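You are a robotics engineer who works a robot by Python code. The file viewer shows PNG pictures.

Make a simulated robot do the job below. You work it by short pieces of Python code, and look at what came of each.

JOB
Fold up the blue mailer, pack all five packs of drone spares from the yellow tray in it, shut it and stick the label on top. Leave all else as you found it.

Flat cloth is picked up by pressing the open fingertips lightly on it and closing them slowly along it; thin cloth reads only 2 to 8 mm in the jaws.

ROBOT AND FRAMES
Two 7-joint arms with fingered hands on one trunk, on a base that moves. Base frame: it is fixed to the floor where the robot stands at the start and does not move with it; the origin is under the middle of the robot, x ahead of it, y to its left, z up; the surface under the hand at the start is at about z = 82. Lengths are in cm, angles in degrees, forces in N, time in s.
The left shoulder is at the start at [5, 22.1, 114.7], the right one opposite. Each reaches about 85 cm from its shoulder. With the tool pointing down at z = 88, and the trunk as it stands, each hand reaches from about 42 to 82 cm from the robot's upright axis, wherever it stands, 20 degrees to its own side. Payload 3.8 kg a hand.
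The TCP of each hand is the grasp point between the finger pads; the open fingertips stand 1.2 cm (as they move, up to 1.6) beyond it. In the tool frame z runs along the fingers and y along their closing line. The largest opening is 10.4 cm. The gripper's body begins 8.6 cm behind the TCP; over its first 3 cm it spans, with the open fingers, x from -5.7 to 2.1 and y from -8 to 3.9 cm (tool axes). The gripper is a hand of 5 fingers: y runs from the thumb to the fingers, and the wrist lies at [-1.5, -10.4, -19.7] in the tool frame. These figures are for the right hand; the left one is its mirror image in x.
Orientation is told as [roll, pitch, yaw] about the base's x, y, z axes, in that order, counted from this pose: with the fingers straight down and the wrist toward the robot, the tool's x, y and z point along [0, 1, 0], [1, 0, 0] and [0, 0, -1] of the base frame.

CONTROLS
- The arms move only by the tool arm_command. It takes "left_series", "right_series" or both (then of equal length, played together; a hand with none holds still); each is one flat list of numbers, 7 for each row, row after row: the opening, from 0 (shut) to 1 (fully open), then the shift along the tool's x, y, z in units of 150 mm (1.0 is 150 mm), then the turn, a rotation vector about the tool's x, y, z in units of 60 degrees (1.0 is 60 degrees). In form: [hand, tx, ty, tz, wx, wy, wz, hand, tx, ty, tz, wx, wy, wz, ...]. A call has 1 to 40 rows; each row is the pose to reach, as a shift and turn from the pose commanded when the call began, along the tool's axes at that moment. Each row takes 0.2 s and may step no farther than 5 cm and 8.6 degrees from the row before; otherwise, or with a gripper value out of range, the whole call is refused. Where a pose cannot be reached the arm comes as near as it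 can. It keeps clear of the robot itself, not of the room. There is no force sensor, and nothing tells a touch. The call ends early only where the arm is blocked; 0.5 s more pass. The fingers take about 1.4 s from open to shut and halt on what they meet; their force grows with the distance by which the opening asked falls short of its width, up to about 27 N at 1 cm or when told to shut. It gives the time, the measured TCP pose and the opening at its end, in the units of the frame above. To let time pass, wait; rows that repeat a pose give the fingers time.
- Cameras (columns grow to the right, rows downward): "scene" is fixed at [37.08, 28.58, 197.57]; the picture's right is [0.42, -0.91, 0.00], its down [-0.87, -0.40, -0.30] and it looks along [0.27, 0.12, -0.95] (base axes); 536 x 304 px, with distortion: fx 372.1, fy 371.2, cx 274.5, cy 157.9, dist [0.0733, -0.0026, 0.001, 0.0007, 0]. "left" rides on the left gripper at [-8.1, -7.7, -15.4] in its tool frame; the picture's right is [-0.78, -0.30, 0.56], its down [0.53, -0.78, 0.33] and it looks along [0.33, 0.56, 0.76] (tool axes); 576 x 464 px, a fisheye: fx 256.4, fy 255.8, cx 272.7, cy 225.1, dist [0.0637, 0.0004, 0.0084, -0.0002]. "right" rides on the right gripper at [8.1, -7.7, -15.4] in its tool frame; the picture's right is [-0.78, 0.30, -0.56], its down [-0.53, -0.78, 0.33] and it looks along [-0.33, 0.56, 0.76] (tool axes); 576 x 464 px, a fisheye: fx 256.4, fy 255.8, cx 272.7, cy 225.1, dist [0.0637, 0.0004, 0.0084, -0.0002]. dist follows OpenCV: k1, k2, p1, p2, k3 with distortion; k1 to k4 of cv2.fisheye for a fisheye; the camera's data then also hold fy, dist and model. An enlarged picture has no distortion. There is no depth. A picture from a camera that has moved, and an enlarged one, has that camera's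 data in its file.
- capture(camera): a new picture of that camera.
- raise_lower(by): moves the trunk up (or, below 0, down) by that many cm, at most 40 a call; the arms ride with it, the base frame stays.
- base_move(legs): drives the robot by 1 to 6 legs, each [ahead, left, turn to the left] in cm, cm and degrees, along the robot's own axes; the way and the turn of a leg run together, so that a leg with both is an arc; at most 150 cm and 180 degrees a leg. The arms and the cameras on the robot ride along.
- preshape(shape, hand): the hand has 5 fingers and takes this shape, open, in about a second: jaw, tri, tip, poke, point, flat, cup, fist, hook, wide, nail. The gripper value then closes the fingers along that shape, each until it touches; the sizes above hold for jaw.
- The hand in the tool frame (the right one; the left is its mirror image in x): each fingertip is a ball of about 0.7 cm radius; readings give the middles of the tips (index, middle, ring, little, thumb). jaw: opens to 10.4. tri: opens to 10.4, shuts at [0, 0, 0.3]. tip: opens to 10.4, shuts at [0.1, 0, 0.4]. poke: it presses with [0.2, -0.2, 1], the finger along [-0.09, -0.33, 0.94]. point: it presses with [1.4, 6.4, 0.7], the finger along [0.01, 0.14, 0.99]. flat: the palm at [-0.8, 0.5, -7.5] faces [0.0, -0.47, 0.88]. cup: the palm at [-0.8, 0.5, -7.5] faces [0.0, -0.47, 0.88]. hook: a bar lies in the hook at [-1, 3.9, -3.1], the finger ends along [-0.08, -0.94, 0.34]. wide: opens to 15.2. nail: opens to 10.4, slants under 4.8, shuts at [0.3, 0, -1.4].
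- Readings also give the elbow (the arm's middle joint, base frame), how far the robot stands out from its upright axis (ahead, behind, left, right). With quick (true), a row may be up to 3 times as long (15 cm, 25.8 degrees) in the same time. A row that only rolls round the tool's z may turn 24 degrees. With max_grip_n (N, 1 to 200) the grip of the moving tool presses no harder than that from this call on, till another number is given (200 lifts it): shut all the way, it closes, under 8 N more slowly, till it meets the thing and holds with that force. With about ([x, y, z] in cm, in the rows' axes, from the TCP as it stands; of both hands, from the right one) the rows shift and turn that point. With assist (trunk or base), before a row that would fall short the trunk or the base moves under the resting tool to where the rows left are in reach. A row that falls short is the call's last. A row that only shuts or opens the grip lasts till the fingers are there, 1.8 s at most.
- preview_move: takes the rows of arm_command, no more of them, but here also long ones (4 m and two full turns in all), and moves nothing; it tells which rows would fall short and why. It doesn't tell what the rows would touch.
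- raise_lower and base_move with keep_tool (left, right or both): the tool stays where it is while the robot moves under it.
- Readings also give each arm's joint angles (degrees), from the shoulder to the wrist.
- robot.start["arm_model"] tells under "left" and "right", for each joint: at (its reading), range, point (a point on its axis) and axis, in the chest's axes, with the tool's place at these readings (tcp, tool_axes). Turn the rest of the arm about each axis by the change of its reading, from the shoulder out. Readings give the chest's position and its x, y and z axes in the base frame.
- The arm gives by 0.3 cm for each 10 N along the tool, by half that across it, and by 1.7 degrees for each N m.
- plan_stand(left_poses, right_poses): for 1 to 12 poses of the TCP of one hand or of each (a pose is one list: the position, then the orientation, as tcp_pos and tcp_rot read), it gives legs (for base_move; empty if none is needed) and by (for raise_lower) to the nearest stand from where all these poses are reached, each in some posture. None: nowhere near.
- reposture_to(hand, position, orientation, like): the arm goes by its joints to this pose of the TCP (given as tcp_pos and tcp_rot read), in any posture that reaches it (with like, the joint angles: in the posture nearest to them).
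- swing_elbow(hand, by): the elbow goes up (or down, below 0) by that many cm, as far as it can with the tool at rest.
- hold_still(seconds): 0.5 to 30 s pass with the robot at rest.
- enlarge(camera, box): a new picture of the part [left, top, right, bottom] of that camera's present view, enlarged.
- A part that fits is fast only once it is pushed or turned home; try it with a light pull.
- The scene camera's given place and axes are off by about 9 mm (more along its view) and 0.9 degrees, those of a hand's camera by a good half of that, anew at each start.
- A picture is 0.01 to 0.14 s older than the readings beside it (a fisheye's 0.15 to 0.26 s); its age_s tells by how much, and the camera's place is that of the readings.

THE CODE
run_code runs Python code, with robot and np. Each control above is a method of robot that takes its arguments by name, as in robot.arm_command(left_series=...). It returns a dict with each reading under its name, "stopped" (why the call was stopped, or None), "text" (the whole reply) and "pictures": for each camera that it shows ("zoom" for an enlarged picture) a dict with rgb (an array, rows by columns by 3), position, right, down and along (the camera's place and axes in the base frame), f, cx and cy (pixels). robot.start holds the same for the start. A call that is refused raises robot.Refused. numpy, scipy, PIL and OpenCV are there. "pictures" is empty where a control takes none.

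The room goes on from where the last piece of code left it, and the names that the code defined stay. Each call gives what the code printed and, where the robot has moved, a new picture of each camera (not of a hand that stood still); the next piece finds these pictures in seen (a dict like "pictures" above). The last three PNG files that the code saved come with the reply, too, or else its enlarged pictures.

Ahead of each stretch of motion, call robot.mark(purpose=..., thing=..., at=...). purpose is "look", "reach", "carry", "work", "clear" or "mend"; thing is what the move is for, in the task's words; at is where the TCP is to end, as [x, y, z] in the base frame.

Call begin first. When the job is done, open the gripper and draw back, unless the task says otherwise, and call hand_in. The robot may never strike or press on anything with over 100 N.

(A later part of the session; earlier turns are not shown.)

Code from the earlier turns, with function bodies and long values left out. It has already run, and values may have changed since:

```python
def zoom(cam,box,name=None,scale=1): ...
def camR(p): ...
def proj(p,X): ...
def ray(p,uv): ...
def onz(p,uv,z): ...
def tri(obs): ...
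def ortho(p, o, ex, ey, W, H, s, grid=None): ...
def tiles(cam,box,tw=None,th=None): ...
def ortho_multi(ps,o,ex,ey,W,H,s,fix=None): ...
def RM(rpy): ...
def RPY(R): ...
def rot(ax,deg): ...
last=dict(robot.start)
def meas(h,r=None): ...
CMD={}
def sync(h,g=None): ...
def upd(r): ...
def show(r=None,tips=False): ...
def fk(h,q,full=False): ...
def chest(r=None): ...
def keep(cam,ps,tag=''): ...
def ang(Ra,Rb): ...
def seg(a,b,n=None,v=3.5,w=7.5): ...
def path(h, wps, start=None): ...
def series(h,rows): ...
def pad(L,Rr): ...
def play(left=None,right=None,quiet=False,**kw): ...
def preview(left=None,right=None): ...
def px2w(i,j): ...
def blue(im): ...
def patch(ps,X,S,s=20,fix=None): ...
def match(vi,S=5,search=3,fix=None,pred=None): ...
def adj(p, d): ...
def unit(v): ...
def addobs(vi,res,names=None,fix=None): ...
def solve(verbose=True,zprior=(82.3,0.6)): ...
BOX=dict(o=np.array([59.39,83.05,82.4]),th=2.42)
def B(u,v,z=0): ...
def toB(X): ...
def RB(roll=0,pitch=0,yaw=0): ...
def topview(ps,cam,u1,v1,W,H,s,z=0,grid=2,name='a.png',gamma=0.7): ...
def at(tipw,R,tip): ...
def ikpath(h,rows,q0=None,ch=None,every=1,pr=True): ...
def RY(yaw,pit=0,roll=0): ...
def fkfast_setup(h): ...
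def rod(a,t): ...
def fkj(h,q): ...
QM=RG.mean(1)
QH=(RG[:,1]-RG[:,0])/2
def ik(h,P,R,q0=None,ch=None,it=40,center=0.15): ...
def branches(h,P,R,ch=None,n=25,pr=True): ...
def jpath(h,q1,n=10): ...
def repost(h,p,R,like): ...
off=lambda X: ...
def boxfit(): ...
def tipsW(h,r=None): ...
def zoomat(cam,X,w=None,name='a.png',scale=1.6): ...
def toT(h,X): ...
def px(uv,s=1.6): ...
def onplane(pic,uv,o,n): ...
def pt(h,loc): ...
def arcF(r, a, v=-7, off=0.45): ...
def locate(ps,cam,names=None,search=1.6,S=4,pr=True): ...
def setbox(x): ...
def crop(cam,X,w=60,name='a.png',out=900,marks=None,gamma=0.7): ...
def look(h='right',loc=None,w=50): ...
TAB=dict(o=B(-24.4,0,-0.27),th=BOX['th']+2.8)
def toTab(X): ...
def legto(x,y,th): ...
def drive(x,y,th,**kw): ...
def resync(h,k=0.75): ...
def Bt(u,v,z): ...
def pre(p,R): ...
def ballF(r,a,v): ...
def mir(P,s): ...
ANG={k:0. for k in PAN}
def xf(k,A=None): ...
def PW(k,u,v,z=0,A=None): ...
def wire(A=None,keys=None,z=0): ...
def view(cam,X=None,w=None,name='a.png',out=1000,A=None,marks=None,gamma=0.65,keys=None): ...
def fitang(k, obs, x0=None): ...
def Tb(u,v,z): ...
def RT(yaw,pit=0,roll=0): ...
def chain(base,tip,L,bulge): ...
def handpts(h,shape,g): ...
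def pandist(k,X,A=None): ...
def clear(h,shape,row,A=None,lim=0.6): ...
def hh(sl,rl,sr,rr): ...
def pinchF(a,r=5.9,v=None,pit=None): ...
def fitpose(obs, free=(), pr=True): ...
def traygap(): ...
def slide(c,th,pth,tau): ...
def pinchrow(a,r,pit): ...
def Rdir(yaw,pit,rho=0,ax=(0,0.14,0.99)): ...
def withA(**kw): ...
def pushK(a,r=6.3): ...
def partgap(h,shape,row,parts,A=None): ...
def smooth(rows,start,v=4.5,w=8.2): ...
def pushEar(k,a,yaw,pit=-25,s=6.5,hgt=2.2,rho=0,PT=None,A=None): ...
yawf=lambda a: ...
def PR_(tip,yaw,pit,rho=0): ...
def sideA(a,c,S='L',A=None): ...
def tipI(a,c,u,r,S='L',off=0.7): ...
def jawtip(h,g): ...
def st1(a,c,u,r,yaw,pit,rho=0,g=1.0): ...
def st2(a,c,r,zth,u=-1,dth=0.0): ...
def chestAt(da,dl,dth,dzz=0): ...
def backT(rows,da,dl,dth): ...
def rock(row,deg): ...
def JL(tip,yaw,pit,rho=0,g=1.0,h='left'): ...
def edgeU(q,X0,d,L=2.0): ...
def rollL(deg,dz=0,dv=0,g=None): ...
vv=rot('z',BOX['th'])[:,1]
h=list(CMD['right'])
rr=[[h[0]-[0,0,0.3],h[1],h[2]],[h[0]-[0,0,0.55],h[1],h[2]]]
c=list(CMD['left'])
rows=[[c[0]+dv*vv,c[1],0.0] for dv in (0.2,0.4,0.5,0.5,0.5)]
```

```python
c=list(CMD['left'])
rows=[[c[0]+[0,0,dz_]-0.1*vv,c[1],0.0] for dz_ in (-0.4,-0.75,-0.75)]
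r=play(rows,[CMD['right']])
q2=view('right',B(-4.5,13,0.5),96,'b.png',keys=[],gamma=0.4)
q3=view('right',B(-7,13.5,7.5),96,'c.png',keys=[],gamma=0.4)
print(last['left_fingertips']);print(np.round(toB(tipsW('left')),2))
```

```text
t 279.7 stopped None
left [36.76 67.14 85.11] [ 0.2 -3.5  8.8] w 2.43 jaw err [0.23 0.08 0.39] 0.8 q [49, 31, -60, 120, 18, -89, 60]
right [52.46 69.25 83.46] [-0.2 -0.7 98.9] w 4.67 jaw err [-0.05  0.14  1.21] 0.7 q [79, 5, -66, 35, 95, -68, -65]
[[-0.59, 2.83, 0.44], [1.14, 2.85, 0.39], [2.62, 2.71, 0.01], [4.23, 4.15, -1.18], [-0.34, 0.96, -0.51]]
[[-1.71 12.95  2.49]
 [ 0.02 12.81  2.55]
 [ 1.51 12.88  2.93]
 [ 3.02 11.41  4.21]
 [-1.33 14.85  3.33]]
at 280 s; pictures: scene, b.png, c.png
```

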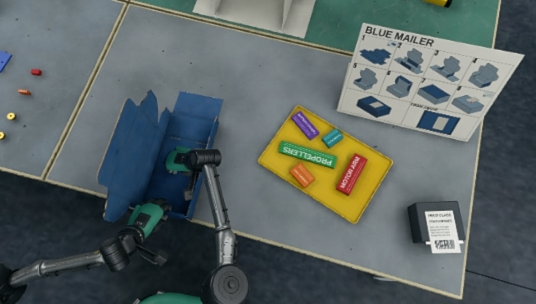

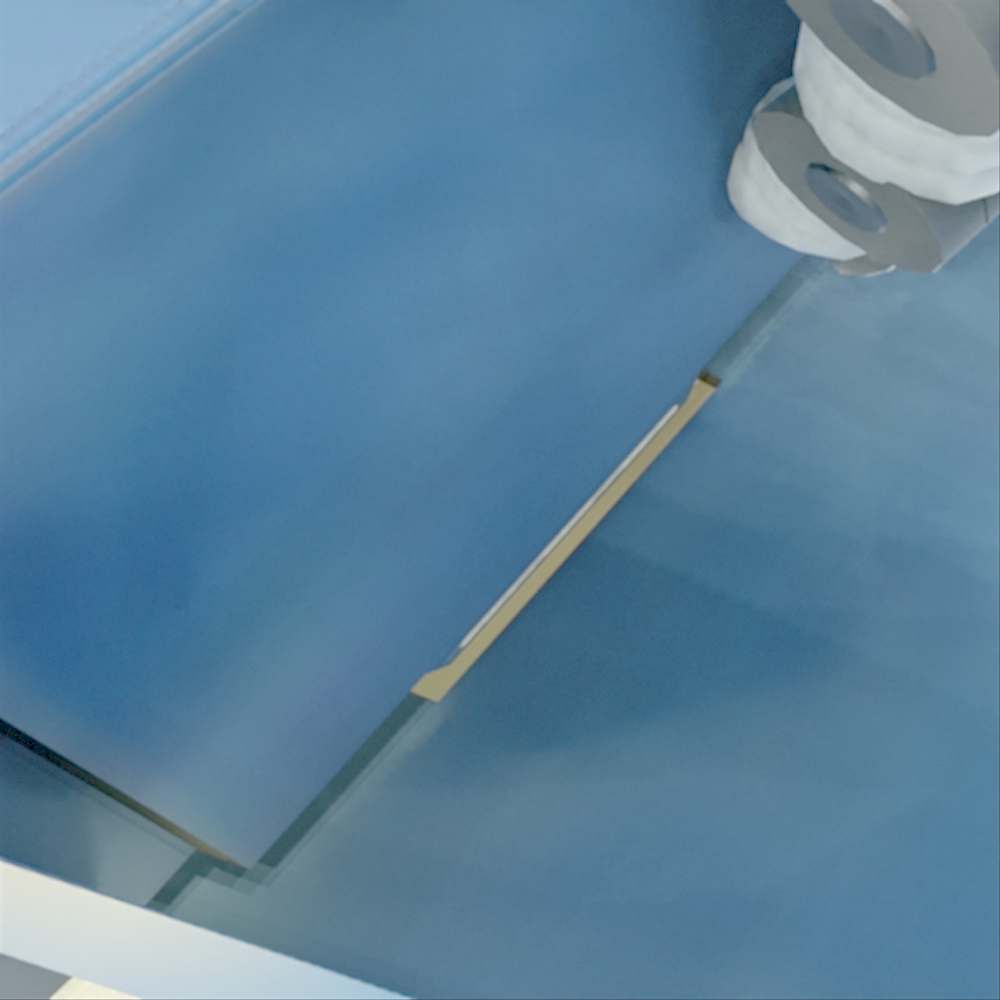

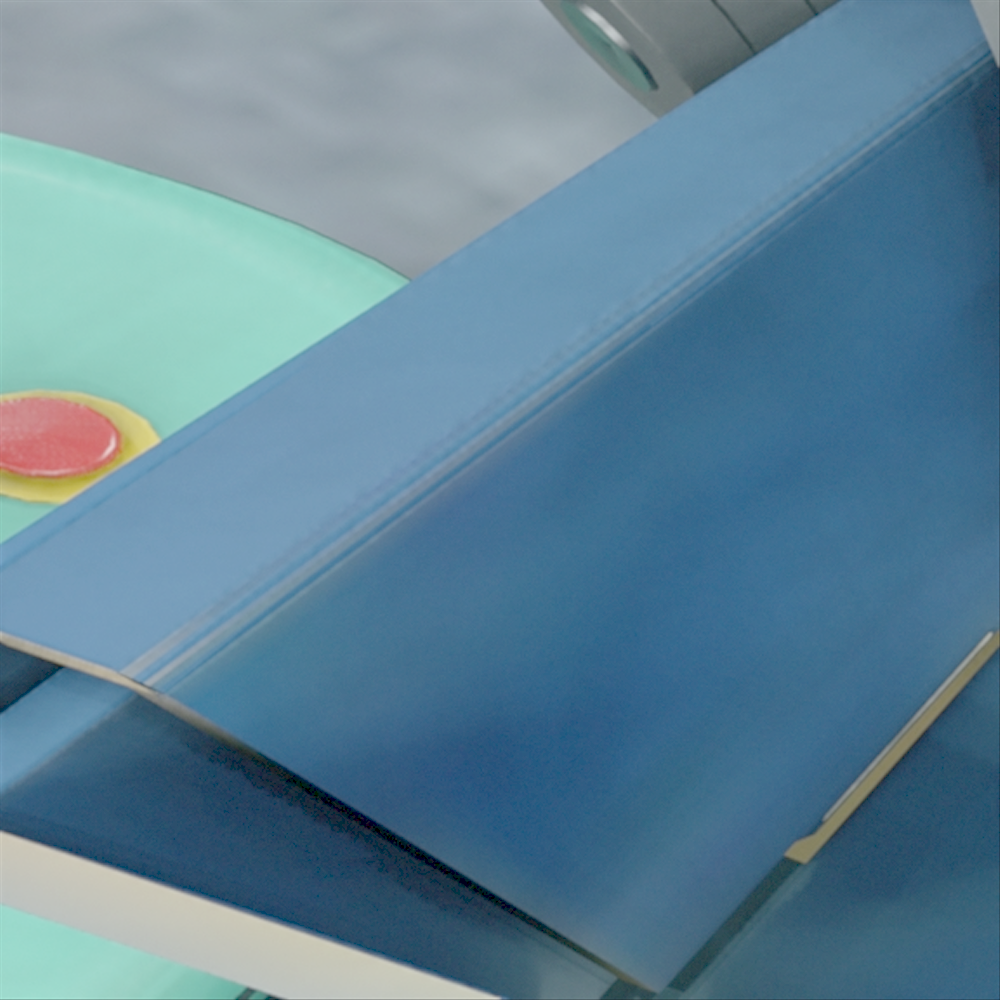

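```python
ANG.update(SL=89,PL=90,IL=91,eFL=90,eKL=90); setbox([0,1.0,0])
p1=view('scene',B(0,-4,3),190,'a.png')
p1b=view('scene',B(0,-4,3),190,'b.png',keys=[])
```

```text
at 280 s; pictures: a.png, b.png
```

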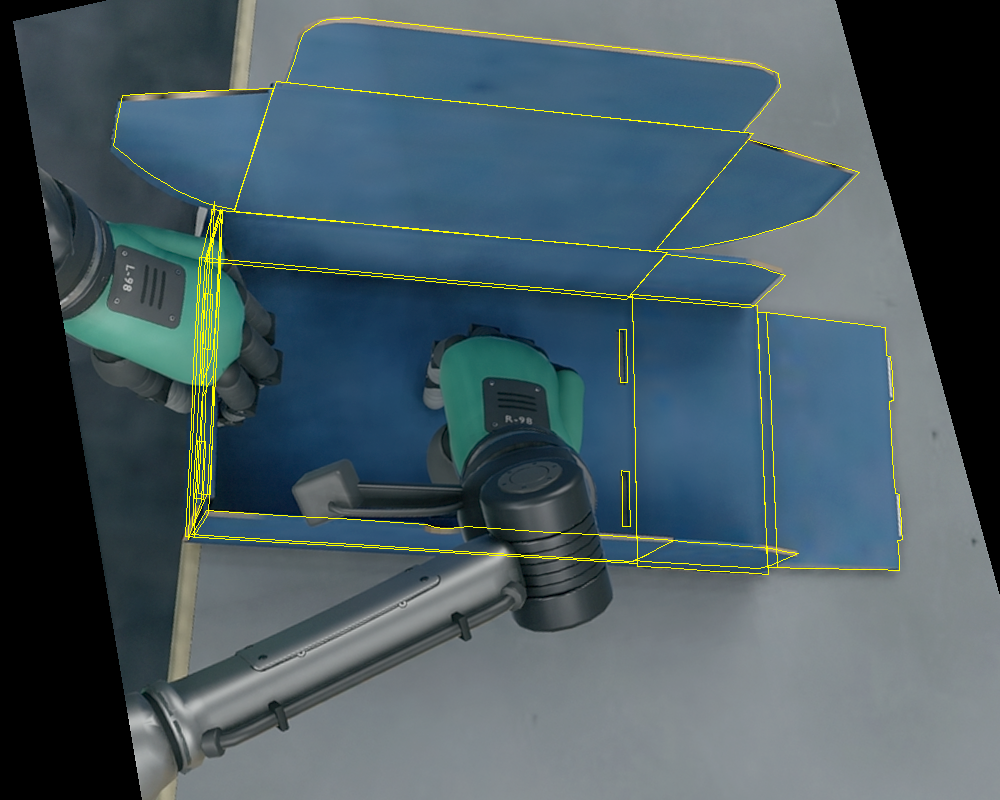

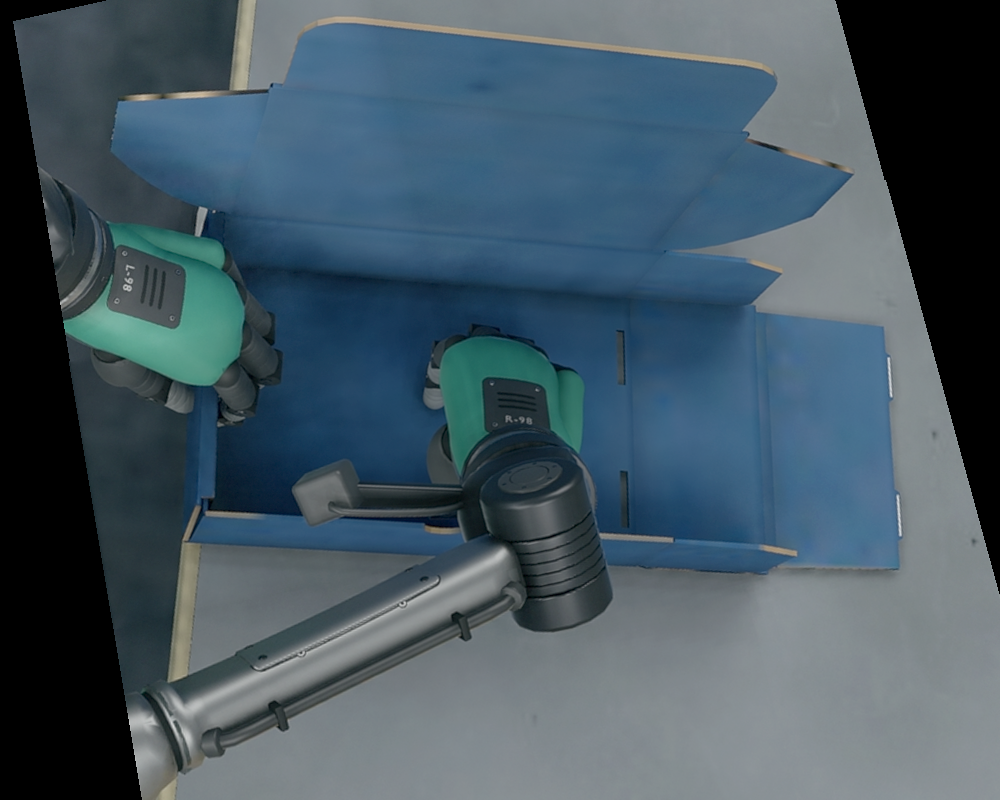

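```python
setbox([-0.05,0.12,0]); BOXA=dict(BOX)
def placeBox(tu,tv,th): BOX['o']=Tb(tu,tv,0); BOX['th']=TAB['th']+th
def chestAbs(tu,tv,hd):
    x0,y0,t0=last['robot x, y, heading']; cp,cR=chest(); o=np.array([x0,y0,0]); o2=Tb(tu,tv,0)*[1,1,0]; Rz=rot('z',TAB['th']+hd-t0)
    return o2+Rz@(cp-o),Rz@cR
def backAbs(rows,tu,tv,hd):
    x0,y0,t0=last['robot x, y, heading']; o=np.array([x0,y0,0]); o2=Tb(tu,tv,0)*[1,1,0]; Rz=rot('z',TAB['th']+hd-t0)
    return [[o+Rz.T@(p-o2),Rz.T@R_,g] for p,R_,g in rows]
def mirrow(r_):
    Rz=rot('z',BOX['th']); M=Rz@np.diag([1,-1,1.])@Rz.T; return [BOX['o']+M@(r_[0]-BOX['o']),M@r_[1]@np.diag([-1,1,1.]),r_[2]]
print('robot now',np.round(toTab([*last['robot x, y, heading'][:2],82]),1),last['robot x, y, heading'][2]-TAB['th'],'box',np.round(toTab(BOX['o']),1),BOX['th']-TAB['th'])
pL,RL=meas('left'); gripB=toB(pL); gripR=rot('z',BOX['th']).T@RL; print(np.round(gripB,2))
MQ=lambda q:np.array(q,float)
AE=withA(eFL=90,eKL=90,F=88)
def keyposes():
    y0,r0=-100,4
    S1=[(-10,0,0.5,5.3,y0,-77,r0),(20,5,0.3,5.2,y0+2,-78,r0),(50,8,-0.2,5.2,-94,-78,2),(76,12,-0.6,5.2,-91,-77,0)]
    side=[mirrow(st1(*s_)) for s_ in S1]+[mirrow(st2(*s_)) for s_ in ((90,54,5.2,3.5),(90,110,5.2,4),(90,165,5.2,3))]
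    eF=[mirrow(pushEar('eFL',a,y,p_,6.5,1.7)) for a,y,p_ in ((0,-64,-30),(60,-70,-25),(130,-70,-25))]
    eK=[mirrow(pushEar('eKL',a,y,p_,6.5,1.9)) for a,y,p_ in ((0,-118,-30),(60,-105,-25),(130,-72,-25))]
    return side,eF,eK,[B(*gripB),rot('z',BOX['th'])@gripR,0],[B(-1.6,-0.8,0.3),RY(0,0),0.45]
for bx,bs in (((11,-3,-35),(-42,-8,0)),((11,-3,-35),(-42,2,-15)),((11,-5,-30),(-42,-10,0)),((11,-5,-30),(-45,-12,0))):
    placeBox(*bx); ch=chestAbs(*bs); side,eF,eK,gp,hd=keyposes(); print('==',bx,bs,traygap())
    q,e=ik('left',gp[0],gp[1],ch=ch,it=80); print('grip',round(e,1),np.round(q).astype(int).tolist()); q,e=ik('left',hd[0],hd[1],q,ch=ch,it=80); print('hold',round(e,1),np.round(q).astype(int).tolist())
    for nm,rows in (('eF',eF),('eK',eK),('side',side)):
        q=np.array([50,31,-60,110,-18,-80,40.]); out=[]
        for r_ in rows:
            q,e=ik('right',r_[0],r_[1],q,ch,it=60); w=toTab(r_[0]+r_[1]@[-1.5,-10.4,-19.7])-[bs[0],bs[1],0]; out.append('e%.1f m%d w(%d,%d)'%(e,(QH-abs(q-QM)).min(),w[0],w[1]))
        print(nm,out,np.round(q).astype(int).tolist())
BOX.update(BOXA)
```

```text
robot now [-49.1 -20.8  -0.1] 5.138309401646595 box [ 12.3 -11.5   0.3] 93.09137881084393
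[-0.88 14.63  2.76]
== (11, -3, -35) (-42, -8, 0) (np.float64(20.705951803179996), np.float64(12.246875081554908))
grip 2.4 [88, 6, -65, 7, 97, -107, -126]
hold 14.5 [85, -10, -74, 4, 89, -76, -29]
eF ['e1.5 m2 w(14,-19)', 'e0.0 m3 w(23,-22)', 'e0.0 m11 w(28,-16)'] [28, 58, -59, 133, 0, -39, 53]
eK ['e0.0 m54 w(49,-40)', 'e0.0 m38 w(40,-33)', 'e0.0 m19 w(33,-20)'] [65, 65, -92, 124, -4, -27, 74]
side ['e3.4 m2 w(30,-38)', 'e2.7 m2 w(30,-37)', 'e1.6 m2 w(30,-33)', 'e0.1 m2 w(31,-27)', 'e0.0 m3 w(34,-22)', 'e0.0 m20 w(37,-18)', 'e0.0 m26 w(40,-13)'] [86, 51, -94, 117, 67, -45, 17]
== (11, -3, -35) (-42, 2, -15) (np.float64(20.705951803179996), np.float64(12.246875081554908))
grip 0.0 [78, 33, -65, 46, 108, -97, -103]
hold 0.0 [62, 46, -71, 113, 38, -65, 48]
eF ['e0.0 m5 w(14,-29)', 'e0.0 m15 w(23,-32)', 'e0.0 m20 w(28,-26)'] [47, 60, -71, 123, 27, -22, 32]
eK ['e0.0 m19 w(49,-50)', 'e0.0 m42 w(40,-43)', 'e0.0 m32 w(33,-30)'] [23, 42, -35, 111, 61, -36, -20]
side ['e0.1 m2 w(30,-48)', 'e0.0 m25 w(30,-47)', 'e0.0 m44 w(30,-43)', 'e0.0 m50 w(31,-37)', 'e0.0 m41 w(34,-32)', 'e0.0 m31 w(37,-28)', 'e0.0 m2 w(40,-23)'] [129, 24, -145, 106, -26, 12, 131]
== (11, -5, -30) (-42, -10, 0) (np.float64(17.962801441058478), np.float64(10.232546762447008))
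grip 0.8 [87, 8, -62, 7, 95, -105, -123]
hold 14.8 [86, -12, -77, 4, 87, -75, -21]
eF ['e0.7 m2 w(17,-22)', 'e0.0 m7 w(25,-24)', 'e0.0 m13 w(29,-18)'] [32, 62, -60, 130, 8, -31, 47]
eK ['e0.0 m45 w(53,-40)', 'e0.0 m46 w(43,-34)', 'e0.0 m23 w(35,-21)'] [72, 65, -98, 120, 0, -19, 71]
side ['e0.0 m18 w(34,-40)', 'e0.0 m33 w(33,-39)', 'e0.0 m48 w(33,-35)', 'e0.0 m40 w(34,-29)', 'e0.0 m31 w(36,-24)', 'e0.0 m21 w(39,-19)', 'e0.0 m30 w(42,-14)'] [86, 51, -93, 114, 75, -44, 5]
== (11, -5, -30) (-45, -12, 0) (np.float64(17.962801441058478), np.float64(10.232546762447008))
grip 3.8 [89, 8, -62, 4, 94, -106, -125]
hold 13.2 [86, -8, -73, 4, 86, -72, -25]
eF ['e0.0 m3 w(20,-20)', 'e0.0 m11 w(28,-22)', 'e0.0 m19 w(32,-16)'] [37, 55, -61, 124, 13, -33, 42]
eK ['e0.0 m43 w(56,-38)', 'e0.0 m52 w(46,-32)', 'e0.0 m29 w(38,-19)'] [76, 58, -100, 114, 3, -19, 72]
side ['e0.0 m19 w(37,-38)', 'e0.0 m35 w(36,-37)', 'e0.0 m52 w(36,-33)', 'e0.0 m44 w(37,-27)', 'e0.0 m37 w(39,-22)', 'e0.0 m23 w(42,-17)', 'e0.0 m2 w(45,-12)'] [129, 24, -145, 106, -57, 8, 169]
at 280 s; pictures: none, as the robot has not moved
```

```python
BX2=(11,-3,-35); BS2=(-42,2,-15)
axu=rot('z',BOX['th'])[:,0]; vv=rot('z',BOX['th'])[:,1]
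tw=tipsW('left'); pv=(tw[4]+tw[:2].mean(0))/2; c=list(CMD['left'])
def pit_(row,deg,dz_=0): Rk=rot(axu,deg); return [pv+Rk@(row[0]-pv)+[0,0,dz_],Rk@row[1],0.0]
print(RPY(pit_(c,9)[1]))
Lrows=[pit_(c,4.5),pit_(c,9),pit_(c,9,0.55)]
# right park, defined at the final stand
placeBox(*BX2); prk=mirrow(PR_((-13,21.5,4),-62,-30)); prk0=backAbs([prk],*BS2)[0]; BOX.update(BOXA)
print('park tab',np.round(toTab(prk0[0]),1),np.round(toB(prk0[0]),1),RPY(prk0[1]))
h=CMD['right']; hb=toB(h[0]); print(np.round(hb,1))
wp=[(B(hb[0]+0.6,hb[1],5),None,0.45,3),(B(hb[0]-0.5,hb[1]+0.5,10.5),None,0.45),(B(-11,2,11.5),RY(-8,-4),0.6,4),(B(-20,10,9),RY(-25,-15),0.8,4.5),(prk0[0],prk0[1],1.0,4.5)]
Rrows=[h]*2+path('right',wp)
for r_ in Rrows[2::2]: print(np.round(toB(r_[0]),1),clear('right','jaw',r_,None,0.8),hh('jaw',Lrows[-1],'jaw',r_))
print(len(Rrows)); r=preview(Lrows,Rrows)
```

```text
[-0.55  6.23  9.13]
park tab [-18.3 -29.6   1.3] [-16.4  31.6   1. ] [  0.  -30.   56.7]
[-2.4 -1.2 -0.1]
[-2.1 -1.2  2.5]  7.9 palm/cam
[-2.4 -0.9  7.8]  8.8 cam/cam
[-5.6  0.2 10.8]  8.6 mid1/idx3
[-11.    2.   11.5]  8.6 idx1/idx2
[-17.    7.3   9.8]  9.6 palm/idx2
[-19.4  13.6   7.7]  9.5 cam/palm
[-18.2  20.8   5. ]  7.6 cam/idx1
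[-17.   28.    2.3]  10.1 cam/mid1
18
right hand would fall short: row 17, 18 (row 17: joint 4 at its end (1 is at the shoulder); short by 1.5 cm and 2.0 degrees; the last pose is in reach with the trunk moved by 5.0 cm; with assist the robot looks for a place from which the rows are in reach)
left fingertips at the last pose, as now bent (base frame): [[39.4, 67.0, 84.9], [39.0, 68.6, 84.9], [38.7, 70.2, 85.3], [39.9, 72.0, 86.3], [37.6, 67.0, 86.0]]
right fingertips at the last pose, as now bent (base frame): [[24.7, 50.9, 84.5], [26.2, 50.0, 84.6], [27.5, 48.9, 84.9], [28.5, 47.7, 86.1], [22.3, 46.0, 81.5]]
at 280 s; pictures: scene
```

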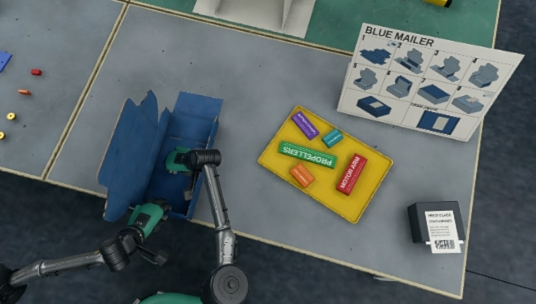

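```python
def evalStand(bx,bs,yF=-70):
    placeBox(*bx); ch=chestAbs(*bs); side,eF,eK,gp,hd=keyposes()
    eF=[mirrow(PR_((-11.5,21.5,3),yF+2,-33))]+[mirrow(pushEar('eFL',a,y,p_,6.5,1.7)) for a,y,p_ in ((0,yF,-33),(60,-72,-25),(130,-70,-25))]
    gp=pit2(gp); print('==',bx,bs)
    q,e=ik('left',gp[0],gp[1],np.array([78,33,-65,46,108,-97,-103.]),ch=ch,it=80); print('grip',round(e,1),np.round(q).astype(int).tolist())
    for nm,rows in (('eF',eF),('eK',eK),('side',side)):
        q=np.array([50,50,-65,115,20,-40,35.]); out=[]
        for r_ in rows:
            q,e=ik('right',r_[0],r_[1],q,ch,it=60); out.append('e%.1f q4 %d q6 %d'%(e,q[3],q[5]))
        print(nm,out)
    rb=backAbs(eF,*bs); BOX.update(BOXA)
    print(robot.preview_move(right_series=series('right',rb))['text'].split('\n')[0])
def pit2(gp):
    Rk=rot(rot('z',BOX['th'])[:,0],9); return [gp[0],Rk@gp[1],0]
evalStand((12,-3,-35),(-44,4,-18))
evalStand((12,-3,-35),(-44,8,-20))
evalStand((11.5,-3,-32),(-44,4,-15))
```

```text
== (12, -3, -35) (-44, 4, -18)
grip 0.0 [81, 31, -69, 44, 103, -94, -100]
eF ['e0.0 q4 133 q6 0', 'e0.0 q4 126 q6 0', 'e0.0 q4 118 q6 -1', 'e0.0 q4 114 q6 -15']
eK ['e3.4 q4 4 q6 -100', 'e5.0 q4 4 q6 -95', 'e12.9 q4 4 q6 -77']
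side ['e2.9 q4 24 q6 104', 'e0.0 q4 43 q6 95', 'e0.0 q4 71 q6 74', 'e0.0 q4 82 q6 59', 'e0.0 q4 91 q6 36', 'e0.0 q4 98 q6 18', 'e0.0 q4 94 q6 25']
every row is in reach
== (12, -3, -35) (-44, 8, -20)
grip 0.0 [81, 30, -69, 44, 102, -92, -97]
eF ['e0.0 q4 128 q6 6', 'e0.0 q4 121 q6 7', 'e0.0 q4 112 q6 6', 'e0.0 q4 110 q6 -5']
eK ['e5.9 q4 4 q6 -102', 'e3.3 q4 4 q6 -95', 'e11.5 q4 4 q6 -78']
side ['e4.6 q4 24 q6 104', 'e0.0 q4 15 q6 111', 'e0.0 q4 62 q6 81', 'e0.0 q4 75 q6 65', 'e0.0 q4 86 q6 43', 'e0.0 q4 94 q6 26', 'e0.0 q4 91 q6 38']
every row is in reach
== (11.5, -3, -32) (-44, 4, -15)
grip 0.0 [81, 30, -69, 46, 103, -92, -97]
eF ['e0.0 q4 132 q6 5', 'e0.0 q4 125 q6 5', 'e0.0 q4 117 q6 3', 'e0.0 q4 114 q6 -8']
eK ['e4.0 q4 4 q6 -102', 'e4.6 q4 4 q6 -97', 'e12.8 q4 4 q6 -80']
side ['e3.3 q4 24 q6 104', 'e0.0 q4 37 q6 101', 'e0.0 q4 68 q6 78', 'e0.0 q4 81 q6 62', 'e0.0 q4 91 q6 40', 'e0.0 q4 99 q6 23', 'e0.0 q4 96 q6 35']
every row is in reach
at 280 s; pictures: scene
```

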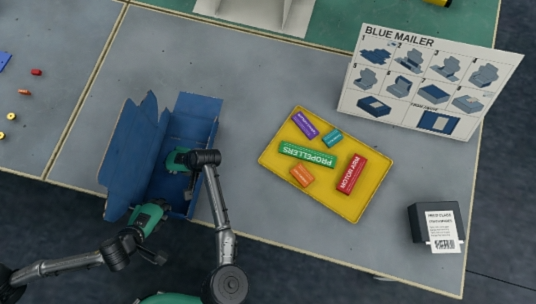

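```python
def seqR(bx,bs):
    placeBox(*bx); side,eF,eK,gp,hd=keyposes(); ch=chestAbs(*bs)
    eF=[mirrow(PR_((-12,21.5,3.5),-68,-33))]+[mirrow(pushEar('eFL',a,y,p_,6.5,1.7)) for a,y,p_ in ((0,-70,-33),(60,-72,-25),(130,-70,-25))]
    mid=[mirrow(PR_((0,17,2.5),-85,-27)),mirrow(PR_((8,22.5,2.2),-112,-30))]
    out=[mirrow(PR_((1,16,2.5),-80,-27)),mirrow(PR_((-3,33,2),-92,-55))]
    rows=eF+mid+eK+out+side
    gp=pit2(gp); q,e=ik('left',gp[0],gp[1],np.array([78,33,-65,46,108,-97,-103.]),ch=ch,it=80); print('==',bx,bs,'grip',round(e,1),np.round(q).astype(int).tolist())
    fine=smooth(rows[1:],rows[0],v=6,w=12); q=np.array([50,50,-65,125,20,-20,35.]); qs=[]
    for r_ in fine: q,e=ik('right',r_[0],r_[1],q,ch,it=25); qs.append(np.r_[q,e])
    qs=np.array(qs); print('my ik maxerr %.1f'%qs[:,7].max(),'q6',np.round(qs[::2,5]).astype(int).tolist())
    rb=backAbs(rows,*bs); BOX.update(BOXA)
    for i in (0,):
        try: print(robot.preview_move(right_series=series('right',rb))['text'].split('\n')[0])
        except Exception as ex: print(ex)
seqR((11.5,-3,-32),(-44,4,-15))
seqR((11.5,-3,-32),(-43,-1,-13))
```

```text
== (11.5, -3, -32) (-44, 4, -15) grip 0.0 [81, 30, -69, 46, 103, -92, -97]
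my ik maxerr 4.2 q6 [6, 3, -9, 27, 68, 91, 63, 27, 15, 39, 77, 107, 107, 89, 71, 52, 32, 24, 29]
right hand would fall short: row 6, 7, 12, 13 (row 6: the arm is stretched; short by 0.5 cm and 1.0 degrees; another posture of the arm reaches the last pose; with assist the robot looks for a place from which the rows are in reach)
== (11.5, -3, -32) (-43, -1, -13) grip 0.0 [80, 35, -71, 51, 104, -93, -99]
my ik maxerr 14.8 q6 [-3, -8, -21, 18, 56, 98, 97, 86, 86, 103, 113, 113, 99, 80, 64, 44, 23, 11, 11]
right hand would fall short: row 12 (row 12: the arm is stretched; short by 0.6 cm and 1.0 degrees; another posture of the arm reaches the last pose; with assist the robot looks for a place from which the rows are in reach)
at 280 s; pictures: scene
```

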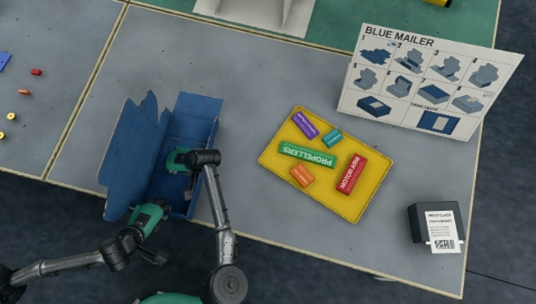

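```python
seqR((11.5,-3,-32),(-43,-5,-10))
seqR((11.5,-3,-32),(-44,-7,-14))
seqR((11.5,-3,-38),(-44,-5,-18))
seqR((12,-3,-45),(-44,-3,-22))
```

```text
== (11.5, -3, -32) (-43, -5, -10) grip 0.0 [82, 33, -72, 45, 104, -95, -104]
my ik maxerr 0.0 q6 [-10, -16, -29, 12, 48, 80, 46, 7, -6, 22, 62, 83, 90, 74, 58, 38, 16, 3, 5]
every row is in reach
== (11.5, -3, -32) (-44, -7, -14) grip 0.0 [81, 40, -71, 48, 106, -96, -105]
my ik maxerr 0.0 q6 [-14, -20, -31, 12, 47, 84, 46, 6, -7, 19, 58, 81, 89, 72, 56, 37, 15, 4, 7]
every row is in reach
== (11.5, -3, -38) (-44, -5, -18) grip 0.0 [81, 40, -72, 45, 106, -97, -110]
my ik maxerr 0.0 q6 [-20, -27, -37, -10, -57, -85, -64, -42, -37, -29, -74, -92, -97, -85, -72, -56, -42, -53, -64]
every row is in reach
== (12, -3, -45) (-44, -3, -22) grip 0.0 [83, 37, -73, 36, 104, -101, -117]
my ik maxerr 0.0 q6 [-27, -35, -43, -15, -47, -78, -58, -40, -39, -13, -66, -86, -91, -80, -66, -49, -35, -52, -64]
every row is in reach
at 280 s; pictures: scene
```

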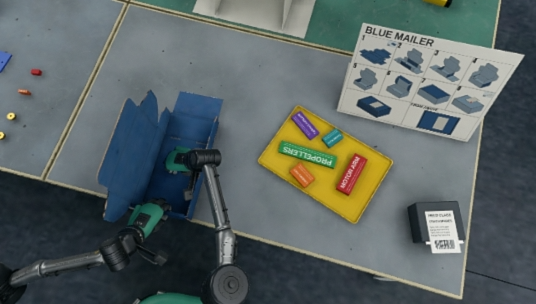

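```python
BX2=(11.8,-3,-38); BS2=(-44,-5,-17)
placeBox(*BX2); prk=mirrow(PR_((-13,23.5,5),-70,-33)); prk0=backAbs([prk],*BS2)[0]; BOX.update(BOXA)
print('park tab',np.round(toTab(prk0[0]),1),np.round(toB(prk0[0]),1),RPY(prk0[1]))
wp=[(B(hb[0]+0.6,hb[1],5),None,0.45,3),(B(hb[0]-0.5,hb[1]+0.5,10.5),None,0.45),(B(-11,2,11.5),RY(-8,-4),0.6,4),(B(-19,10,9),RY(-25,-15),0.8,4.5),(prk0[0],prk0[1],1.0,4.5)]
Rrows=[h]*2+path('right',wp)
for r_ in Rrows[2::2]+Rrows[-1:]: print(np.round(toB(r_[0]),1),clear('right','jaw',r_,None,0.8),hh('jaw',Lrows[-1],'jaw',r_))
print(len(Rrows)); r=preview(Lrows,Rrows)
# after the base move
def fwdAbs(row,tu,tv,hd):
    x0,y0,t0=last['robot x, y, heading']; o=np.array([x0,y0,0]); o2=Tb(tu,tv,0)*[1,1,0]; Rz=rot('z',TAB['th']+hd-t0); return [o2+Rz@(row[0]-o),Rz@row[1],row[2]]
o1=fwdAbs([BOXA['o'],np.eye(3),0],*BS2)[0]; th1=BOXA['th']-TAB['th']+(TAB['th']+BS2[2]-last['robot x, y, heading'][2]); c1=toTab(o1); print('after base',np.round(c1,1),round(th1,1))
relp=toB(Lrows[-1][0]); relR=rot('z',BOX['th']).T@Lrows[-1][1]
def turnrows(c1,th1,tgt,n=15):
    out=[];info=[]
    for t in np.linspace(0,1,n+1)[1:]:
        th=th1+(tgt[2]-th1)*t; s=min(1,t*1.6); s=s*s*(3-2*s)
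        placeBox(c1[0]+(tgt[0]-c1[0])*t,c1[1]+(tgt[1]-c1[1])*s,th); out.append([B(*relp),rot('z',BOX['th'])@relR,0.0]); info.append((round(th),np.round(toTab(out[-1][0])[:2]).tolist(),round(traygap()[0],1)))
    return out,info
tr,info=turnrows(c1,th1,BX2); print(info); BOX.update(BOXA)
ikpath('left',tr,ch=chestAbs(*BS2)); print(robot.preview_move(left_series=series('left',backAbs(tr,*BS2)))['text'].split('\n')[0])
```

```text
park tab [-19. -22.   2.] [-8.8 31.9  1.7] [ -0.  -33.   63.7]
[-2.1 -1.2  2.5]  7.9 palm/cam
[-2.4 -0.9  7.8]  8.8 cam/cam
[-5.6  0.2 10.8]  8.6 mid1/idx3
[-11.    2.   11.5]  8.6 idx1/idx2
[-16.3   7.3   9.8]  9.1 palm/idx2
[-17.3  13.6   7.8]  8.0 cam/palm
[-13.9  20.9   5.4]  4.6 cam/palm
[-10.5  28.2   2.9]  7.4 cam/ring1
[-8.8 31.9  1.7]  9.5 th1/ringT
18
right hand would fall short: row 17, 18 (row 17: joint 4 at its end (1 is at the shoulder); short by 0.6 cm and 0.0 degrees; the last pose is in reach with the trunk moved by 5.0 cm; with assist the robot looks for a place from which the rows are in reach)
left fingertips at the last pose, as now bent (base frame): [[39.4, 67.0, 84.9], [39.0, 68.6, 84.9], [38.7, 70.2, 85.3], [39.9, 72.0, 86.3], [37.6, 67.0, 86.0]]
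right fingertips at the last pose, as now bent (base frame): [[22.4, 58.3, 85.4], [24.0, 57.6, 85.5], [25.4, 56.6, 85.8], [26.6, 55.5, 86.9], [20.7, 53.3, 82.1]]
after base [ 16.3 -19.6   0.3] 71.0
[(64, [2.0, -13.0], np.float64(1.2)), (56, [3.0, -10.0], np.float64(0.0)), (49, [4.0, -6.0], np.float64(0.2)), (42, [4.0, -3.0], np.float64(0.1)), (35, [6.0, 1.0], np.float64(0.2)), (27, [7.0, 5.0], np.float64(0.1)), (20, [8.0, 8.0], np.float64(2.1)), (13, [10.0, 10.0], np.float64(3.4)), (6, [11.0, 12.0], np.float64(3.9)), (-2, [13.0, 12.0], np.float64(4.9)), (-9, [14.0, 12.0], np.float64(8.3)), (-16, [16.0, 12.0], np.float64(12.1)), (-23, [18.0, 11.0], np.float64(15.6)), (-31, [19.0, 10.0], np.float64(18.3)), (-38, [20.0, 9.0], np.float64(21.0))]
left max err 0.00 end q [83, 37, -72, 41, 104, -98, -111] elbow [ 28.34 102.04 109.09]
every row is in reach
at 280 s; pictures: scene
```

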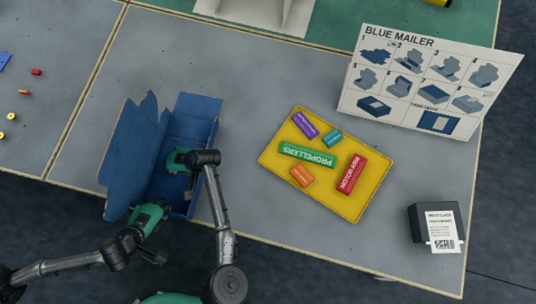

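```python
BX2=(11.8,2,-38); BS2=(-44,0,-17)
placeBox(*BX2); prk=mirrow(PR_((-12,27,5),-76,-33)); prk0=backAbs([prk],*BS2)[0]; BOX.update(BOXA)
wp=[(B(hb[0]+0.6,hb[1],5),None,0.45,3),(B(hb[0]-0.5,hb[1]+0.5,10.5),None,0.45),(B(-11,2,11.5),RY(-8,-4),0.6,4),(B(-19,10,9),RY(-20,-15),0.8,4.5),(prk0[0],prk0[1],1.0,4.5)]
Rrows=[h]*2+path('right',wp)
print(min(float(hh('jaw',Lrows[-1],'jaw',r_).split()[0]) for r_ in Rrows),[clear('right','jaw',r_,None,0.8) for r_ in Rrows[3:]])
r=preview(Lrows,Rrows)
o1=fwdAbs([BOXA['o'],np.eye(3),0],*BS2)[0]; th1=BOXA['th']-TAB['th']+(TAB['th']+BS2[2]-last['robot x, y, heading'][2]); c1=toTab(o1); print('after base',np.round(c1,1),round(th1,1))
def turnrows(c1,th1,tgt,n=15):
    out=[];info=[]
    for t in np.linspace(0,1,n+1)[1:]:
        th=th1+(tgt[2]-th1)*t; s=1-(1-min(1,t*1.5))**2
        placeBox(c1[0]+(tgt[0]-c1[0])*s,c1[1]+(tgt[1]-c1[1])*s,th); out.append([B(*relp),rot('z',BOX['th'])@relR,0.0]); info.append((round(th),np.round(toTab(out[-1][0])[:2]).tolist(),round(float(traygap()[0]),1)))
    return out,info
placeBox(c1[0],c1[1],th1); print(traygap())
tr,info=turnrows(c1,th1,BX2); print(info); print('step',max(np.linalg.norm(a[0]-b[0]) for a,b in zip(tr,tr[1:])))
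pk=fwdAbs(Rrows[-1],*BS2); print('right park vs final box',clear('right','point',pk,None,3),min(float(hh('jaw',r_,'point',pk).split()[0]) for r_ in tr)); BOX.update(BOXA)
```

```text
5.9 ['', '', '', '', '', '', '', '', '', '', '', '', '', '', '']
every row is in reach
left fingertips at the last pose, as now bent (base frame): [[39.4, 67.0, 84.9], [39.0, 68.6, 84.9], [38.7, 70.2, 85.3], [39.9, 72.0, 86.3], [37.6, 67.0, 86.0]]
right fingertips at the last pose, as now bent (base frame): [[23.3, 54.7, 85.4], [24.9, 54.1, 85.5], [26.5, 53.4, 85.8], [27.7, 52.4, 86.9], [22.1, 49.5, 82.1]]
after base [ 16.3 -14.6   0.3] 71.0
(np.float64(8.084507751925832), np.float64(-1.1906154308458858))
[(64, [2.0, -6.0], 8.2), (56, [2.0, -1.0], 7.2), (49, [2.0, 3.0], 6.2), (42, [3.0, 7.0], 5.2), (35, [4.0, 10.0], 4.9), (27, [5.0, 12.0], 6.7), (20, [6.0, 14.0], 8.5), (13, [8.0, 16.0], 9.0), (6, [9.0, 17.0], 9.0), (-2, [11.0, 17.0], 9.6), (-9, [13.0, 17.0], 11.8), (-16, [15.0, 17.0], 14.8), (-23, [17.0, 16.0], 18.3), (-31, [19.0, 15.0], 21.7), (-38, [20.0, 14.0], 24.1)]
step 4.512887634762374
right park vs final box  11.6
at 280 s; pictures: scene
```

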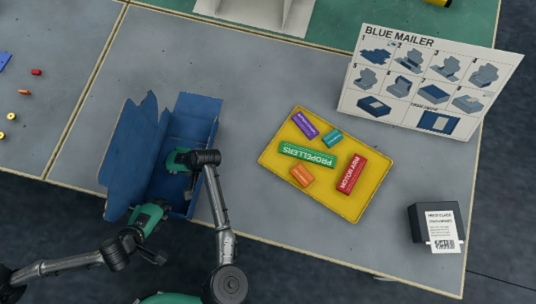

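```python
robot.mark(purpose='clear',thing='blue mailer',at=[float(x) for x in Rrows[-1][0]])
r=play(Lrows,Rrows)
resync('right',0.8)
p1=view('scene',B(0,-4,3),190,'a.png')
p3=view('left',None,None,'c.png')
print(last['left_fingertips'])
```

```text
t 285.1 stopped None
left [36.46 67.08 85.65] [-0.6  5.9  9. ] w 2.29 jaw err [-0.01  0.04  0.04] 0.4 q [52, 29, -57, 115, 28, -94, 57]
right [23.38 52.01 84.29] [  0.3 -32.6  70.3] w 9.58 jaw err [0.53 0.04 0.22] 0.9 q [-26, 77, -15, 144, 2, -5, 41]
[[-0.63, 2.82, 0.45], [1.14, 2.85, 0.39], [2.65, 2.61, -0.01], [4.21, 4.03, -1.24], [-0.25, 0.87, -0.3]]
at 288 s; pictures: scene, right, left, a.png, c.png
```

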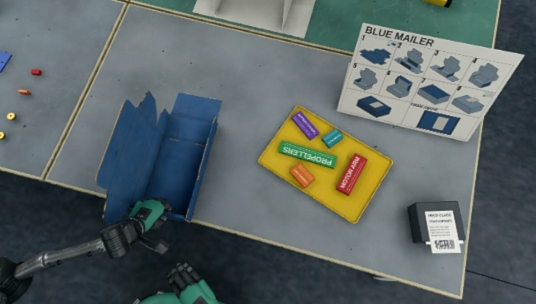

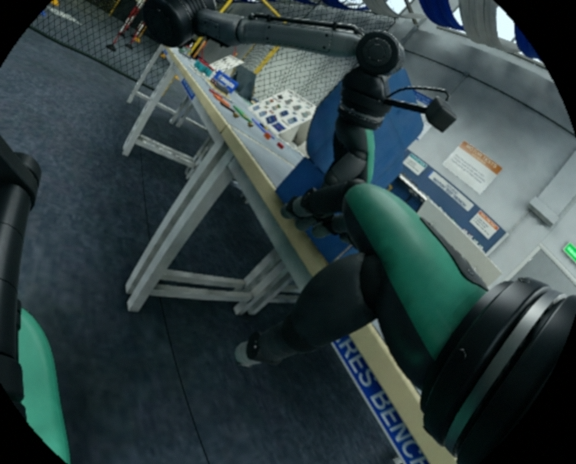

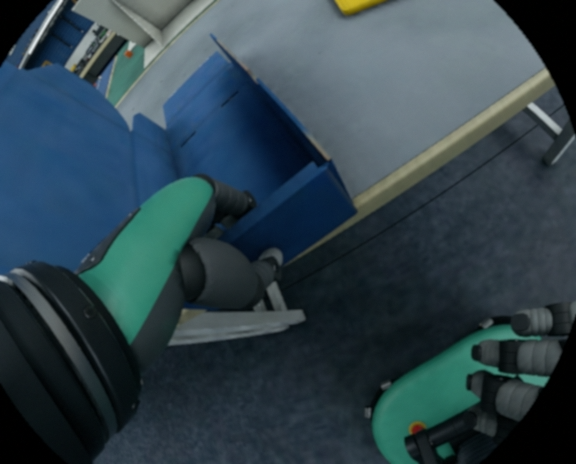

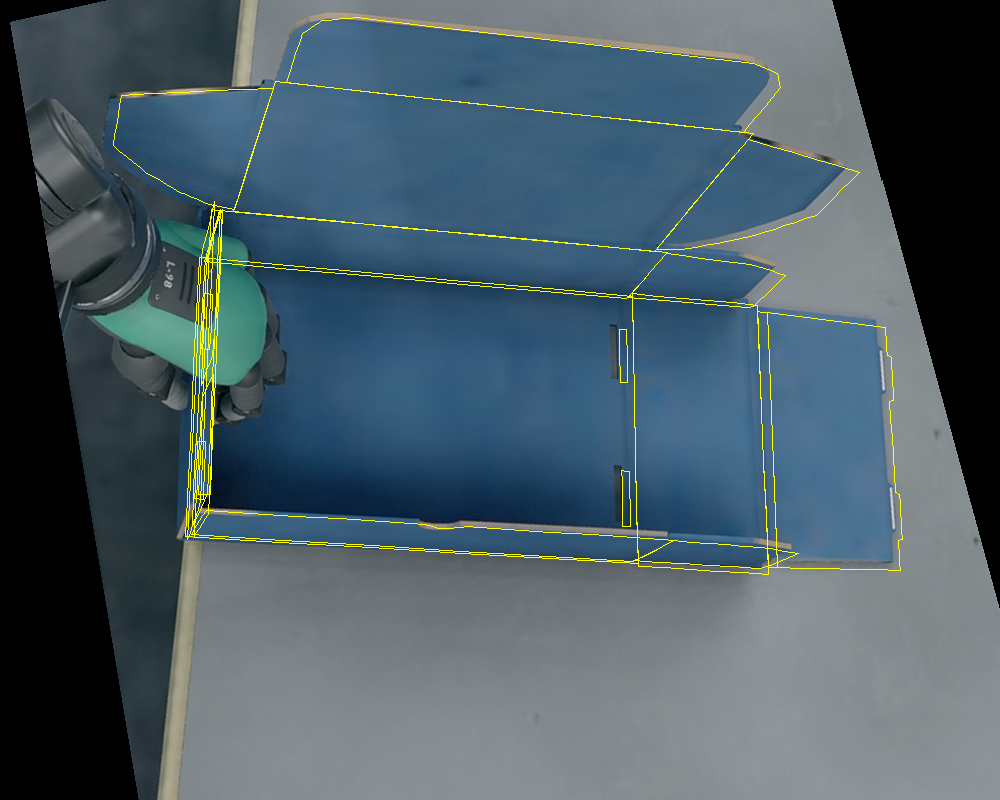

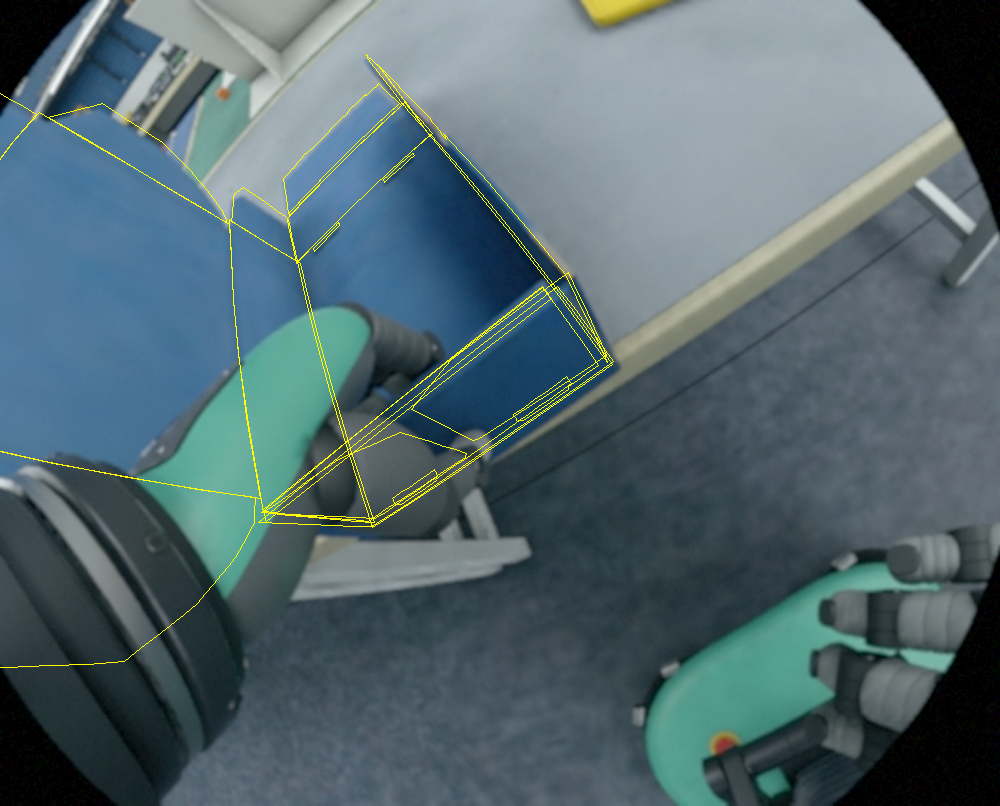

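```python
p2=view('right',None,None,'b.png',keys=[])
rb=np.r_[toTab([*last['robot x, y, heading'][:2],82])[:2]]
print('robot',rb)
for nm,q,px_,z in (('foot',p3,(527,555),0),('foot',p2,(230,537),0),('foot2',p2,(222,512),0),('right foot',p3,(955,285),0),('base',p3,(648,740),22),('base',p3,(680,680),22),('base',p3,(850,568),22),('base',p3,(900,565),22)):
    print(nm,np.round(toTab(onz(q,px_,z))[:2],1))
```

```text
robot [-49.06 -20.78]
foot [[  4.4  22.7 -82.1]]
foot [[  5.9  23.2 -82.1]]
foot2 [[  4.6  30.2 -82.1]]
right foot [[  4.6 -96.7 -82.1]]
base [[-38.3   6.2 -60.1]]
base [[-30.   -3.1 -60.1]]
base [[-26.  -35.7 -60.1]]
base [[-29.8 -42.9 -60.1]]
at 290 s; pictures: b.png
```

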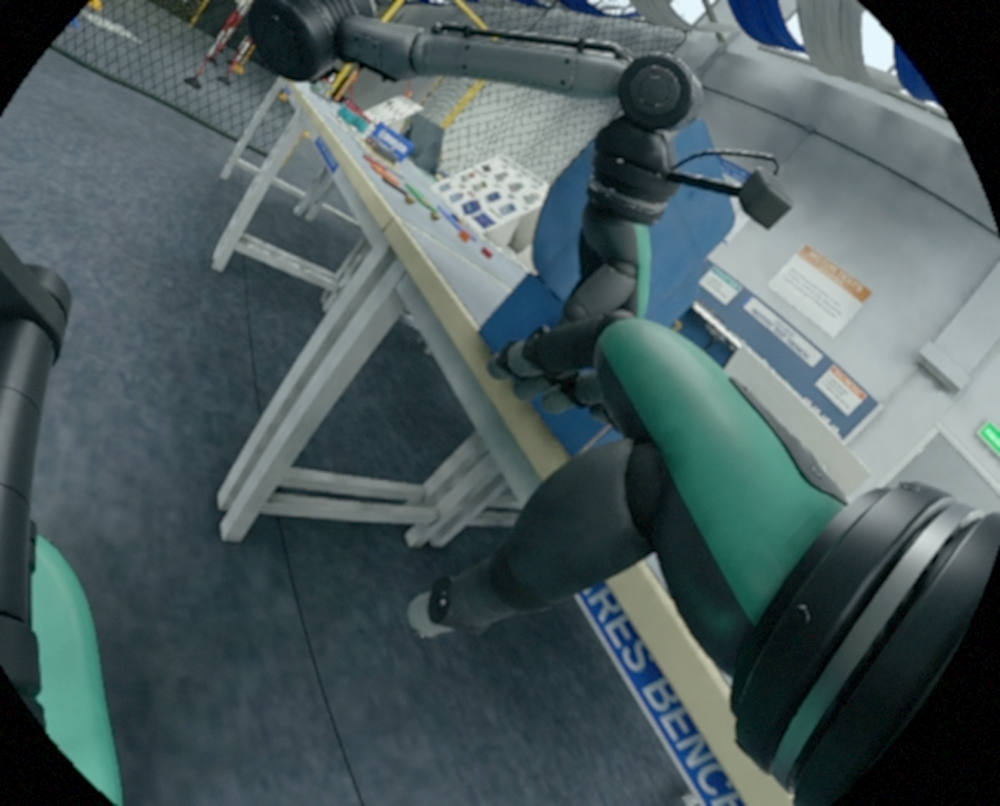

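```python
setbox([0.15,0.4,0.3]); BOXA=dict(BOX)
relp=toB(CMD['left'][0]); relR=rot('z',BOX['th']).T@CMD['left'][1]
placeBox(*BX2); tgt=B(*relp); BOX.update(BOXA)
robot.mark(purpose='carry',thing='blue mailer',at=[float(x) for x in tgt])
o2=Tb(BS2[0],BS2[1],0); drive(o2[0],o2[1],TAB['th']+BS2[2]); resync('left',0.7)
c=CMD['left']; Rb=c[1]@relR.T; thn=np.degrees(np.arctan2(Rb[1,0],Rb[0,0])); on=c[0]-rot('z',thn)@relp; c1=toTab(on); th1=thn-TAB['th']; print(np.round(c1,1),th1)
placeBox(c1[0],c1[1],th1)
p1=view('scene',B(0,-4,3),190,'a.png')
```

```text
robot [-6.56, 73.13, -7.8]
t 292.1 stopped None
left [40.46 69.98 85.57] [ -0.6   5.8 -13.1] w 2.38 jaw err [-0.01 -0.08 -0.04] 0.5 q [52, 29, -57, 116, 28, -94, 58]
right [22.63 60.94 84.16] [  0.2 -32.9  48. ] w 9.58 jaw err [ 0.11 -0.28 -0.09] 0.4 q [-26, 77, -15, 144, 2, -5, 41]
[ 16.  -14.8   0.2] 71.08616465639285
at 293 s; pictures: scene, right, left, a.png
```

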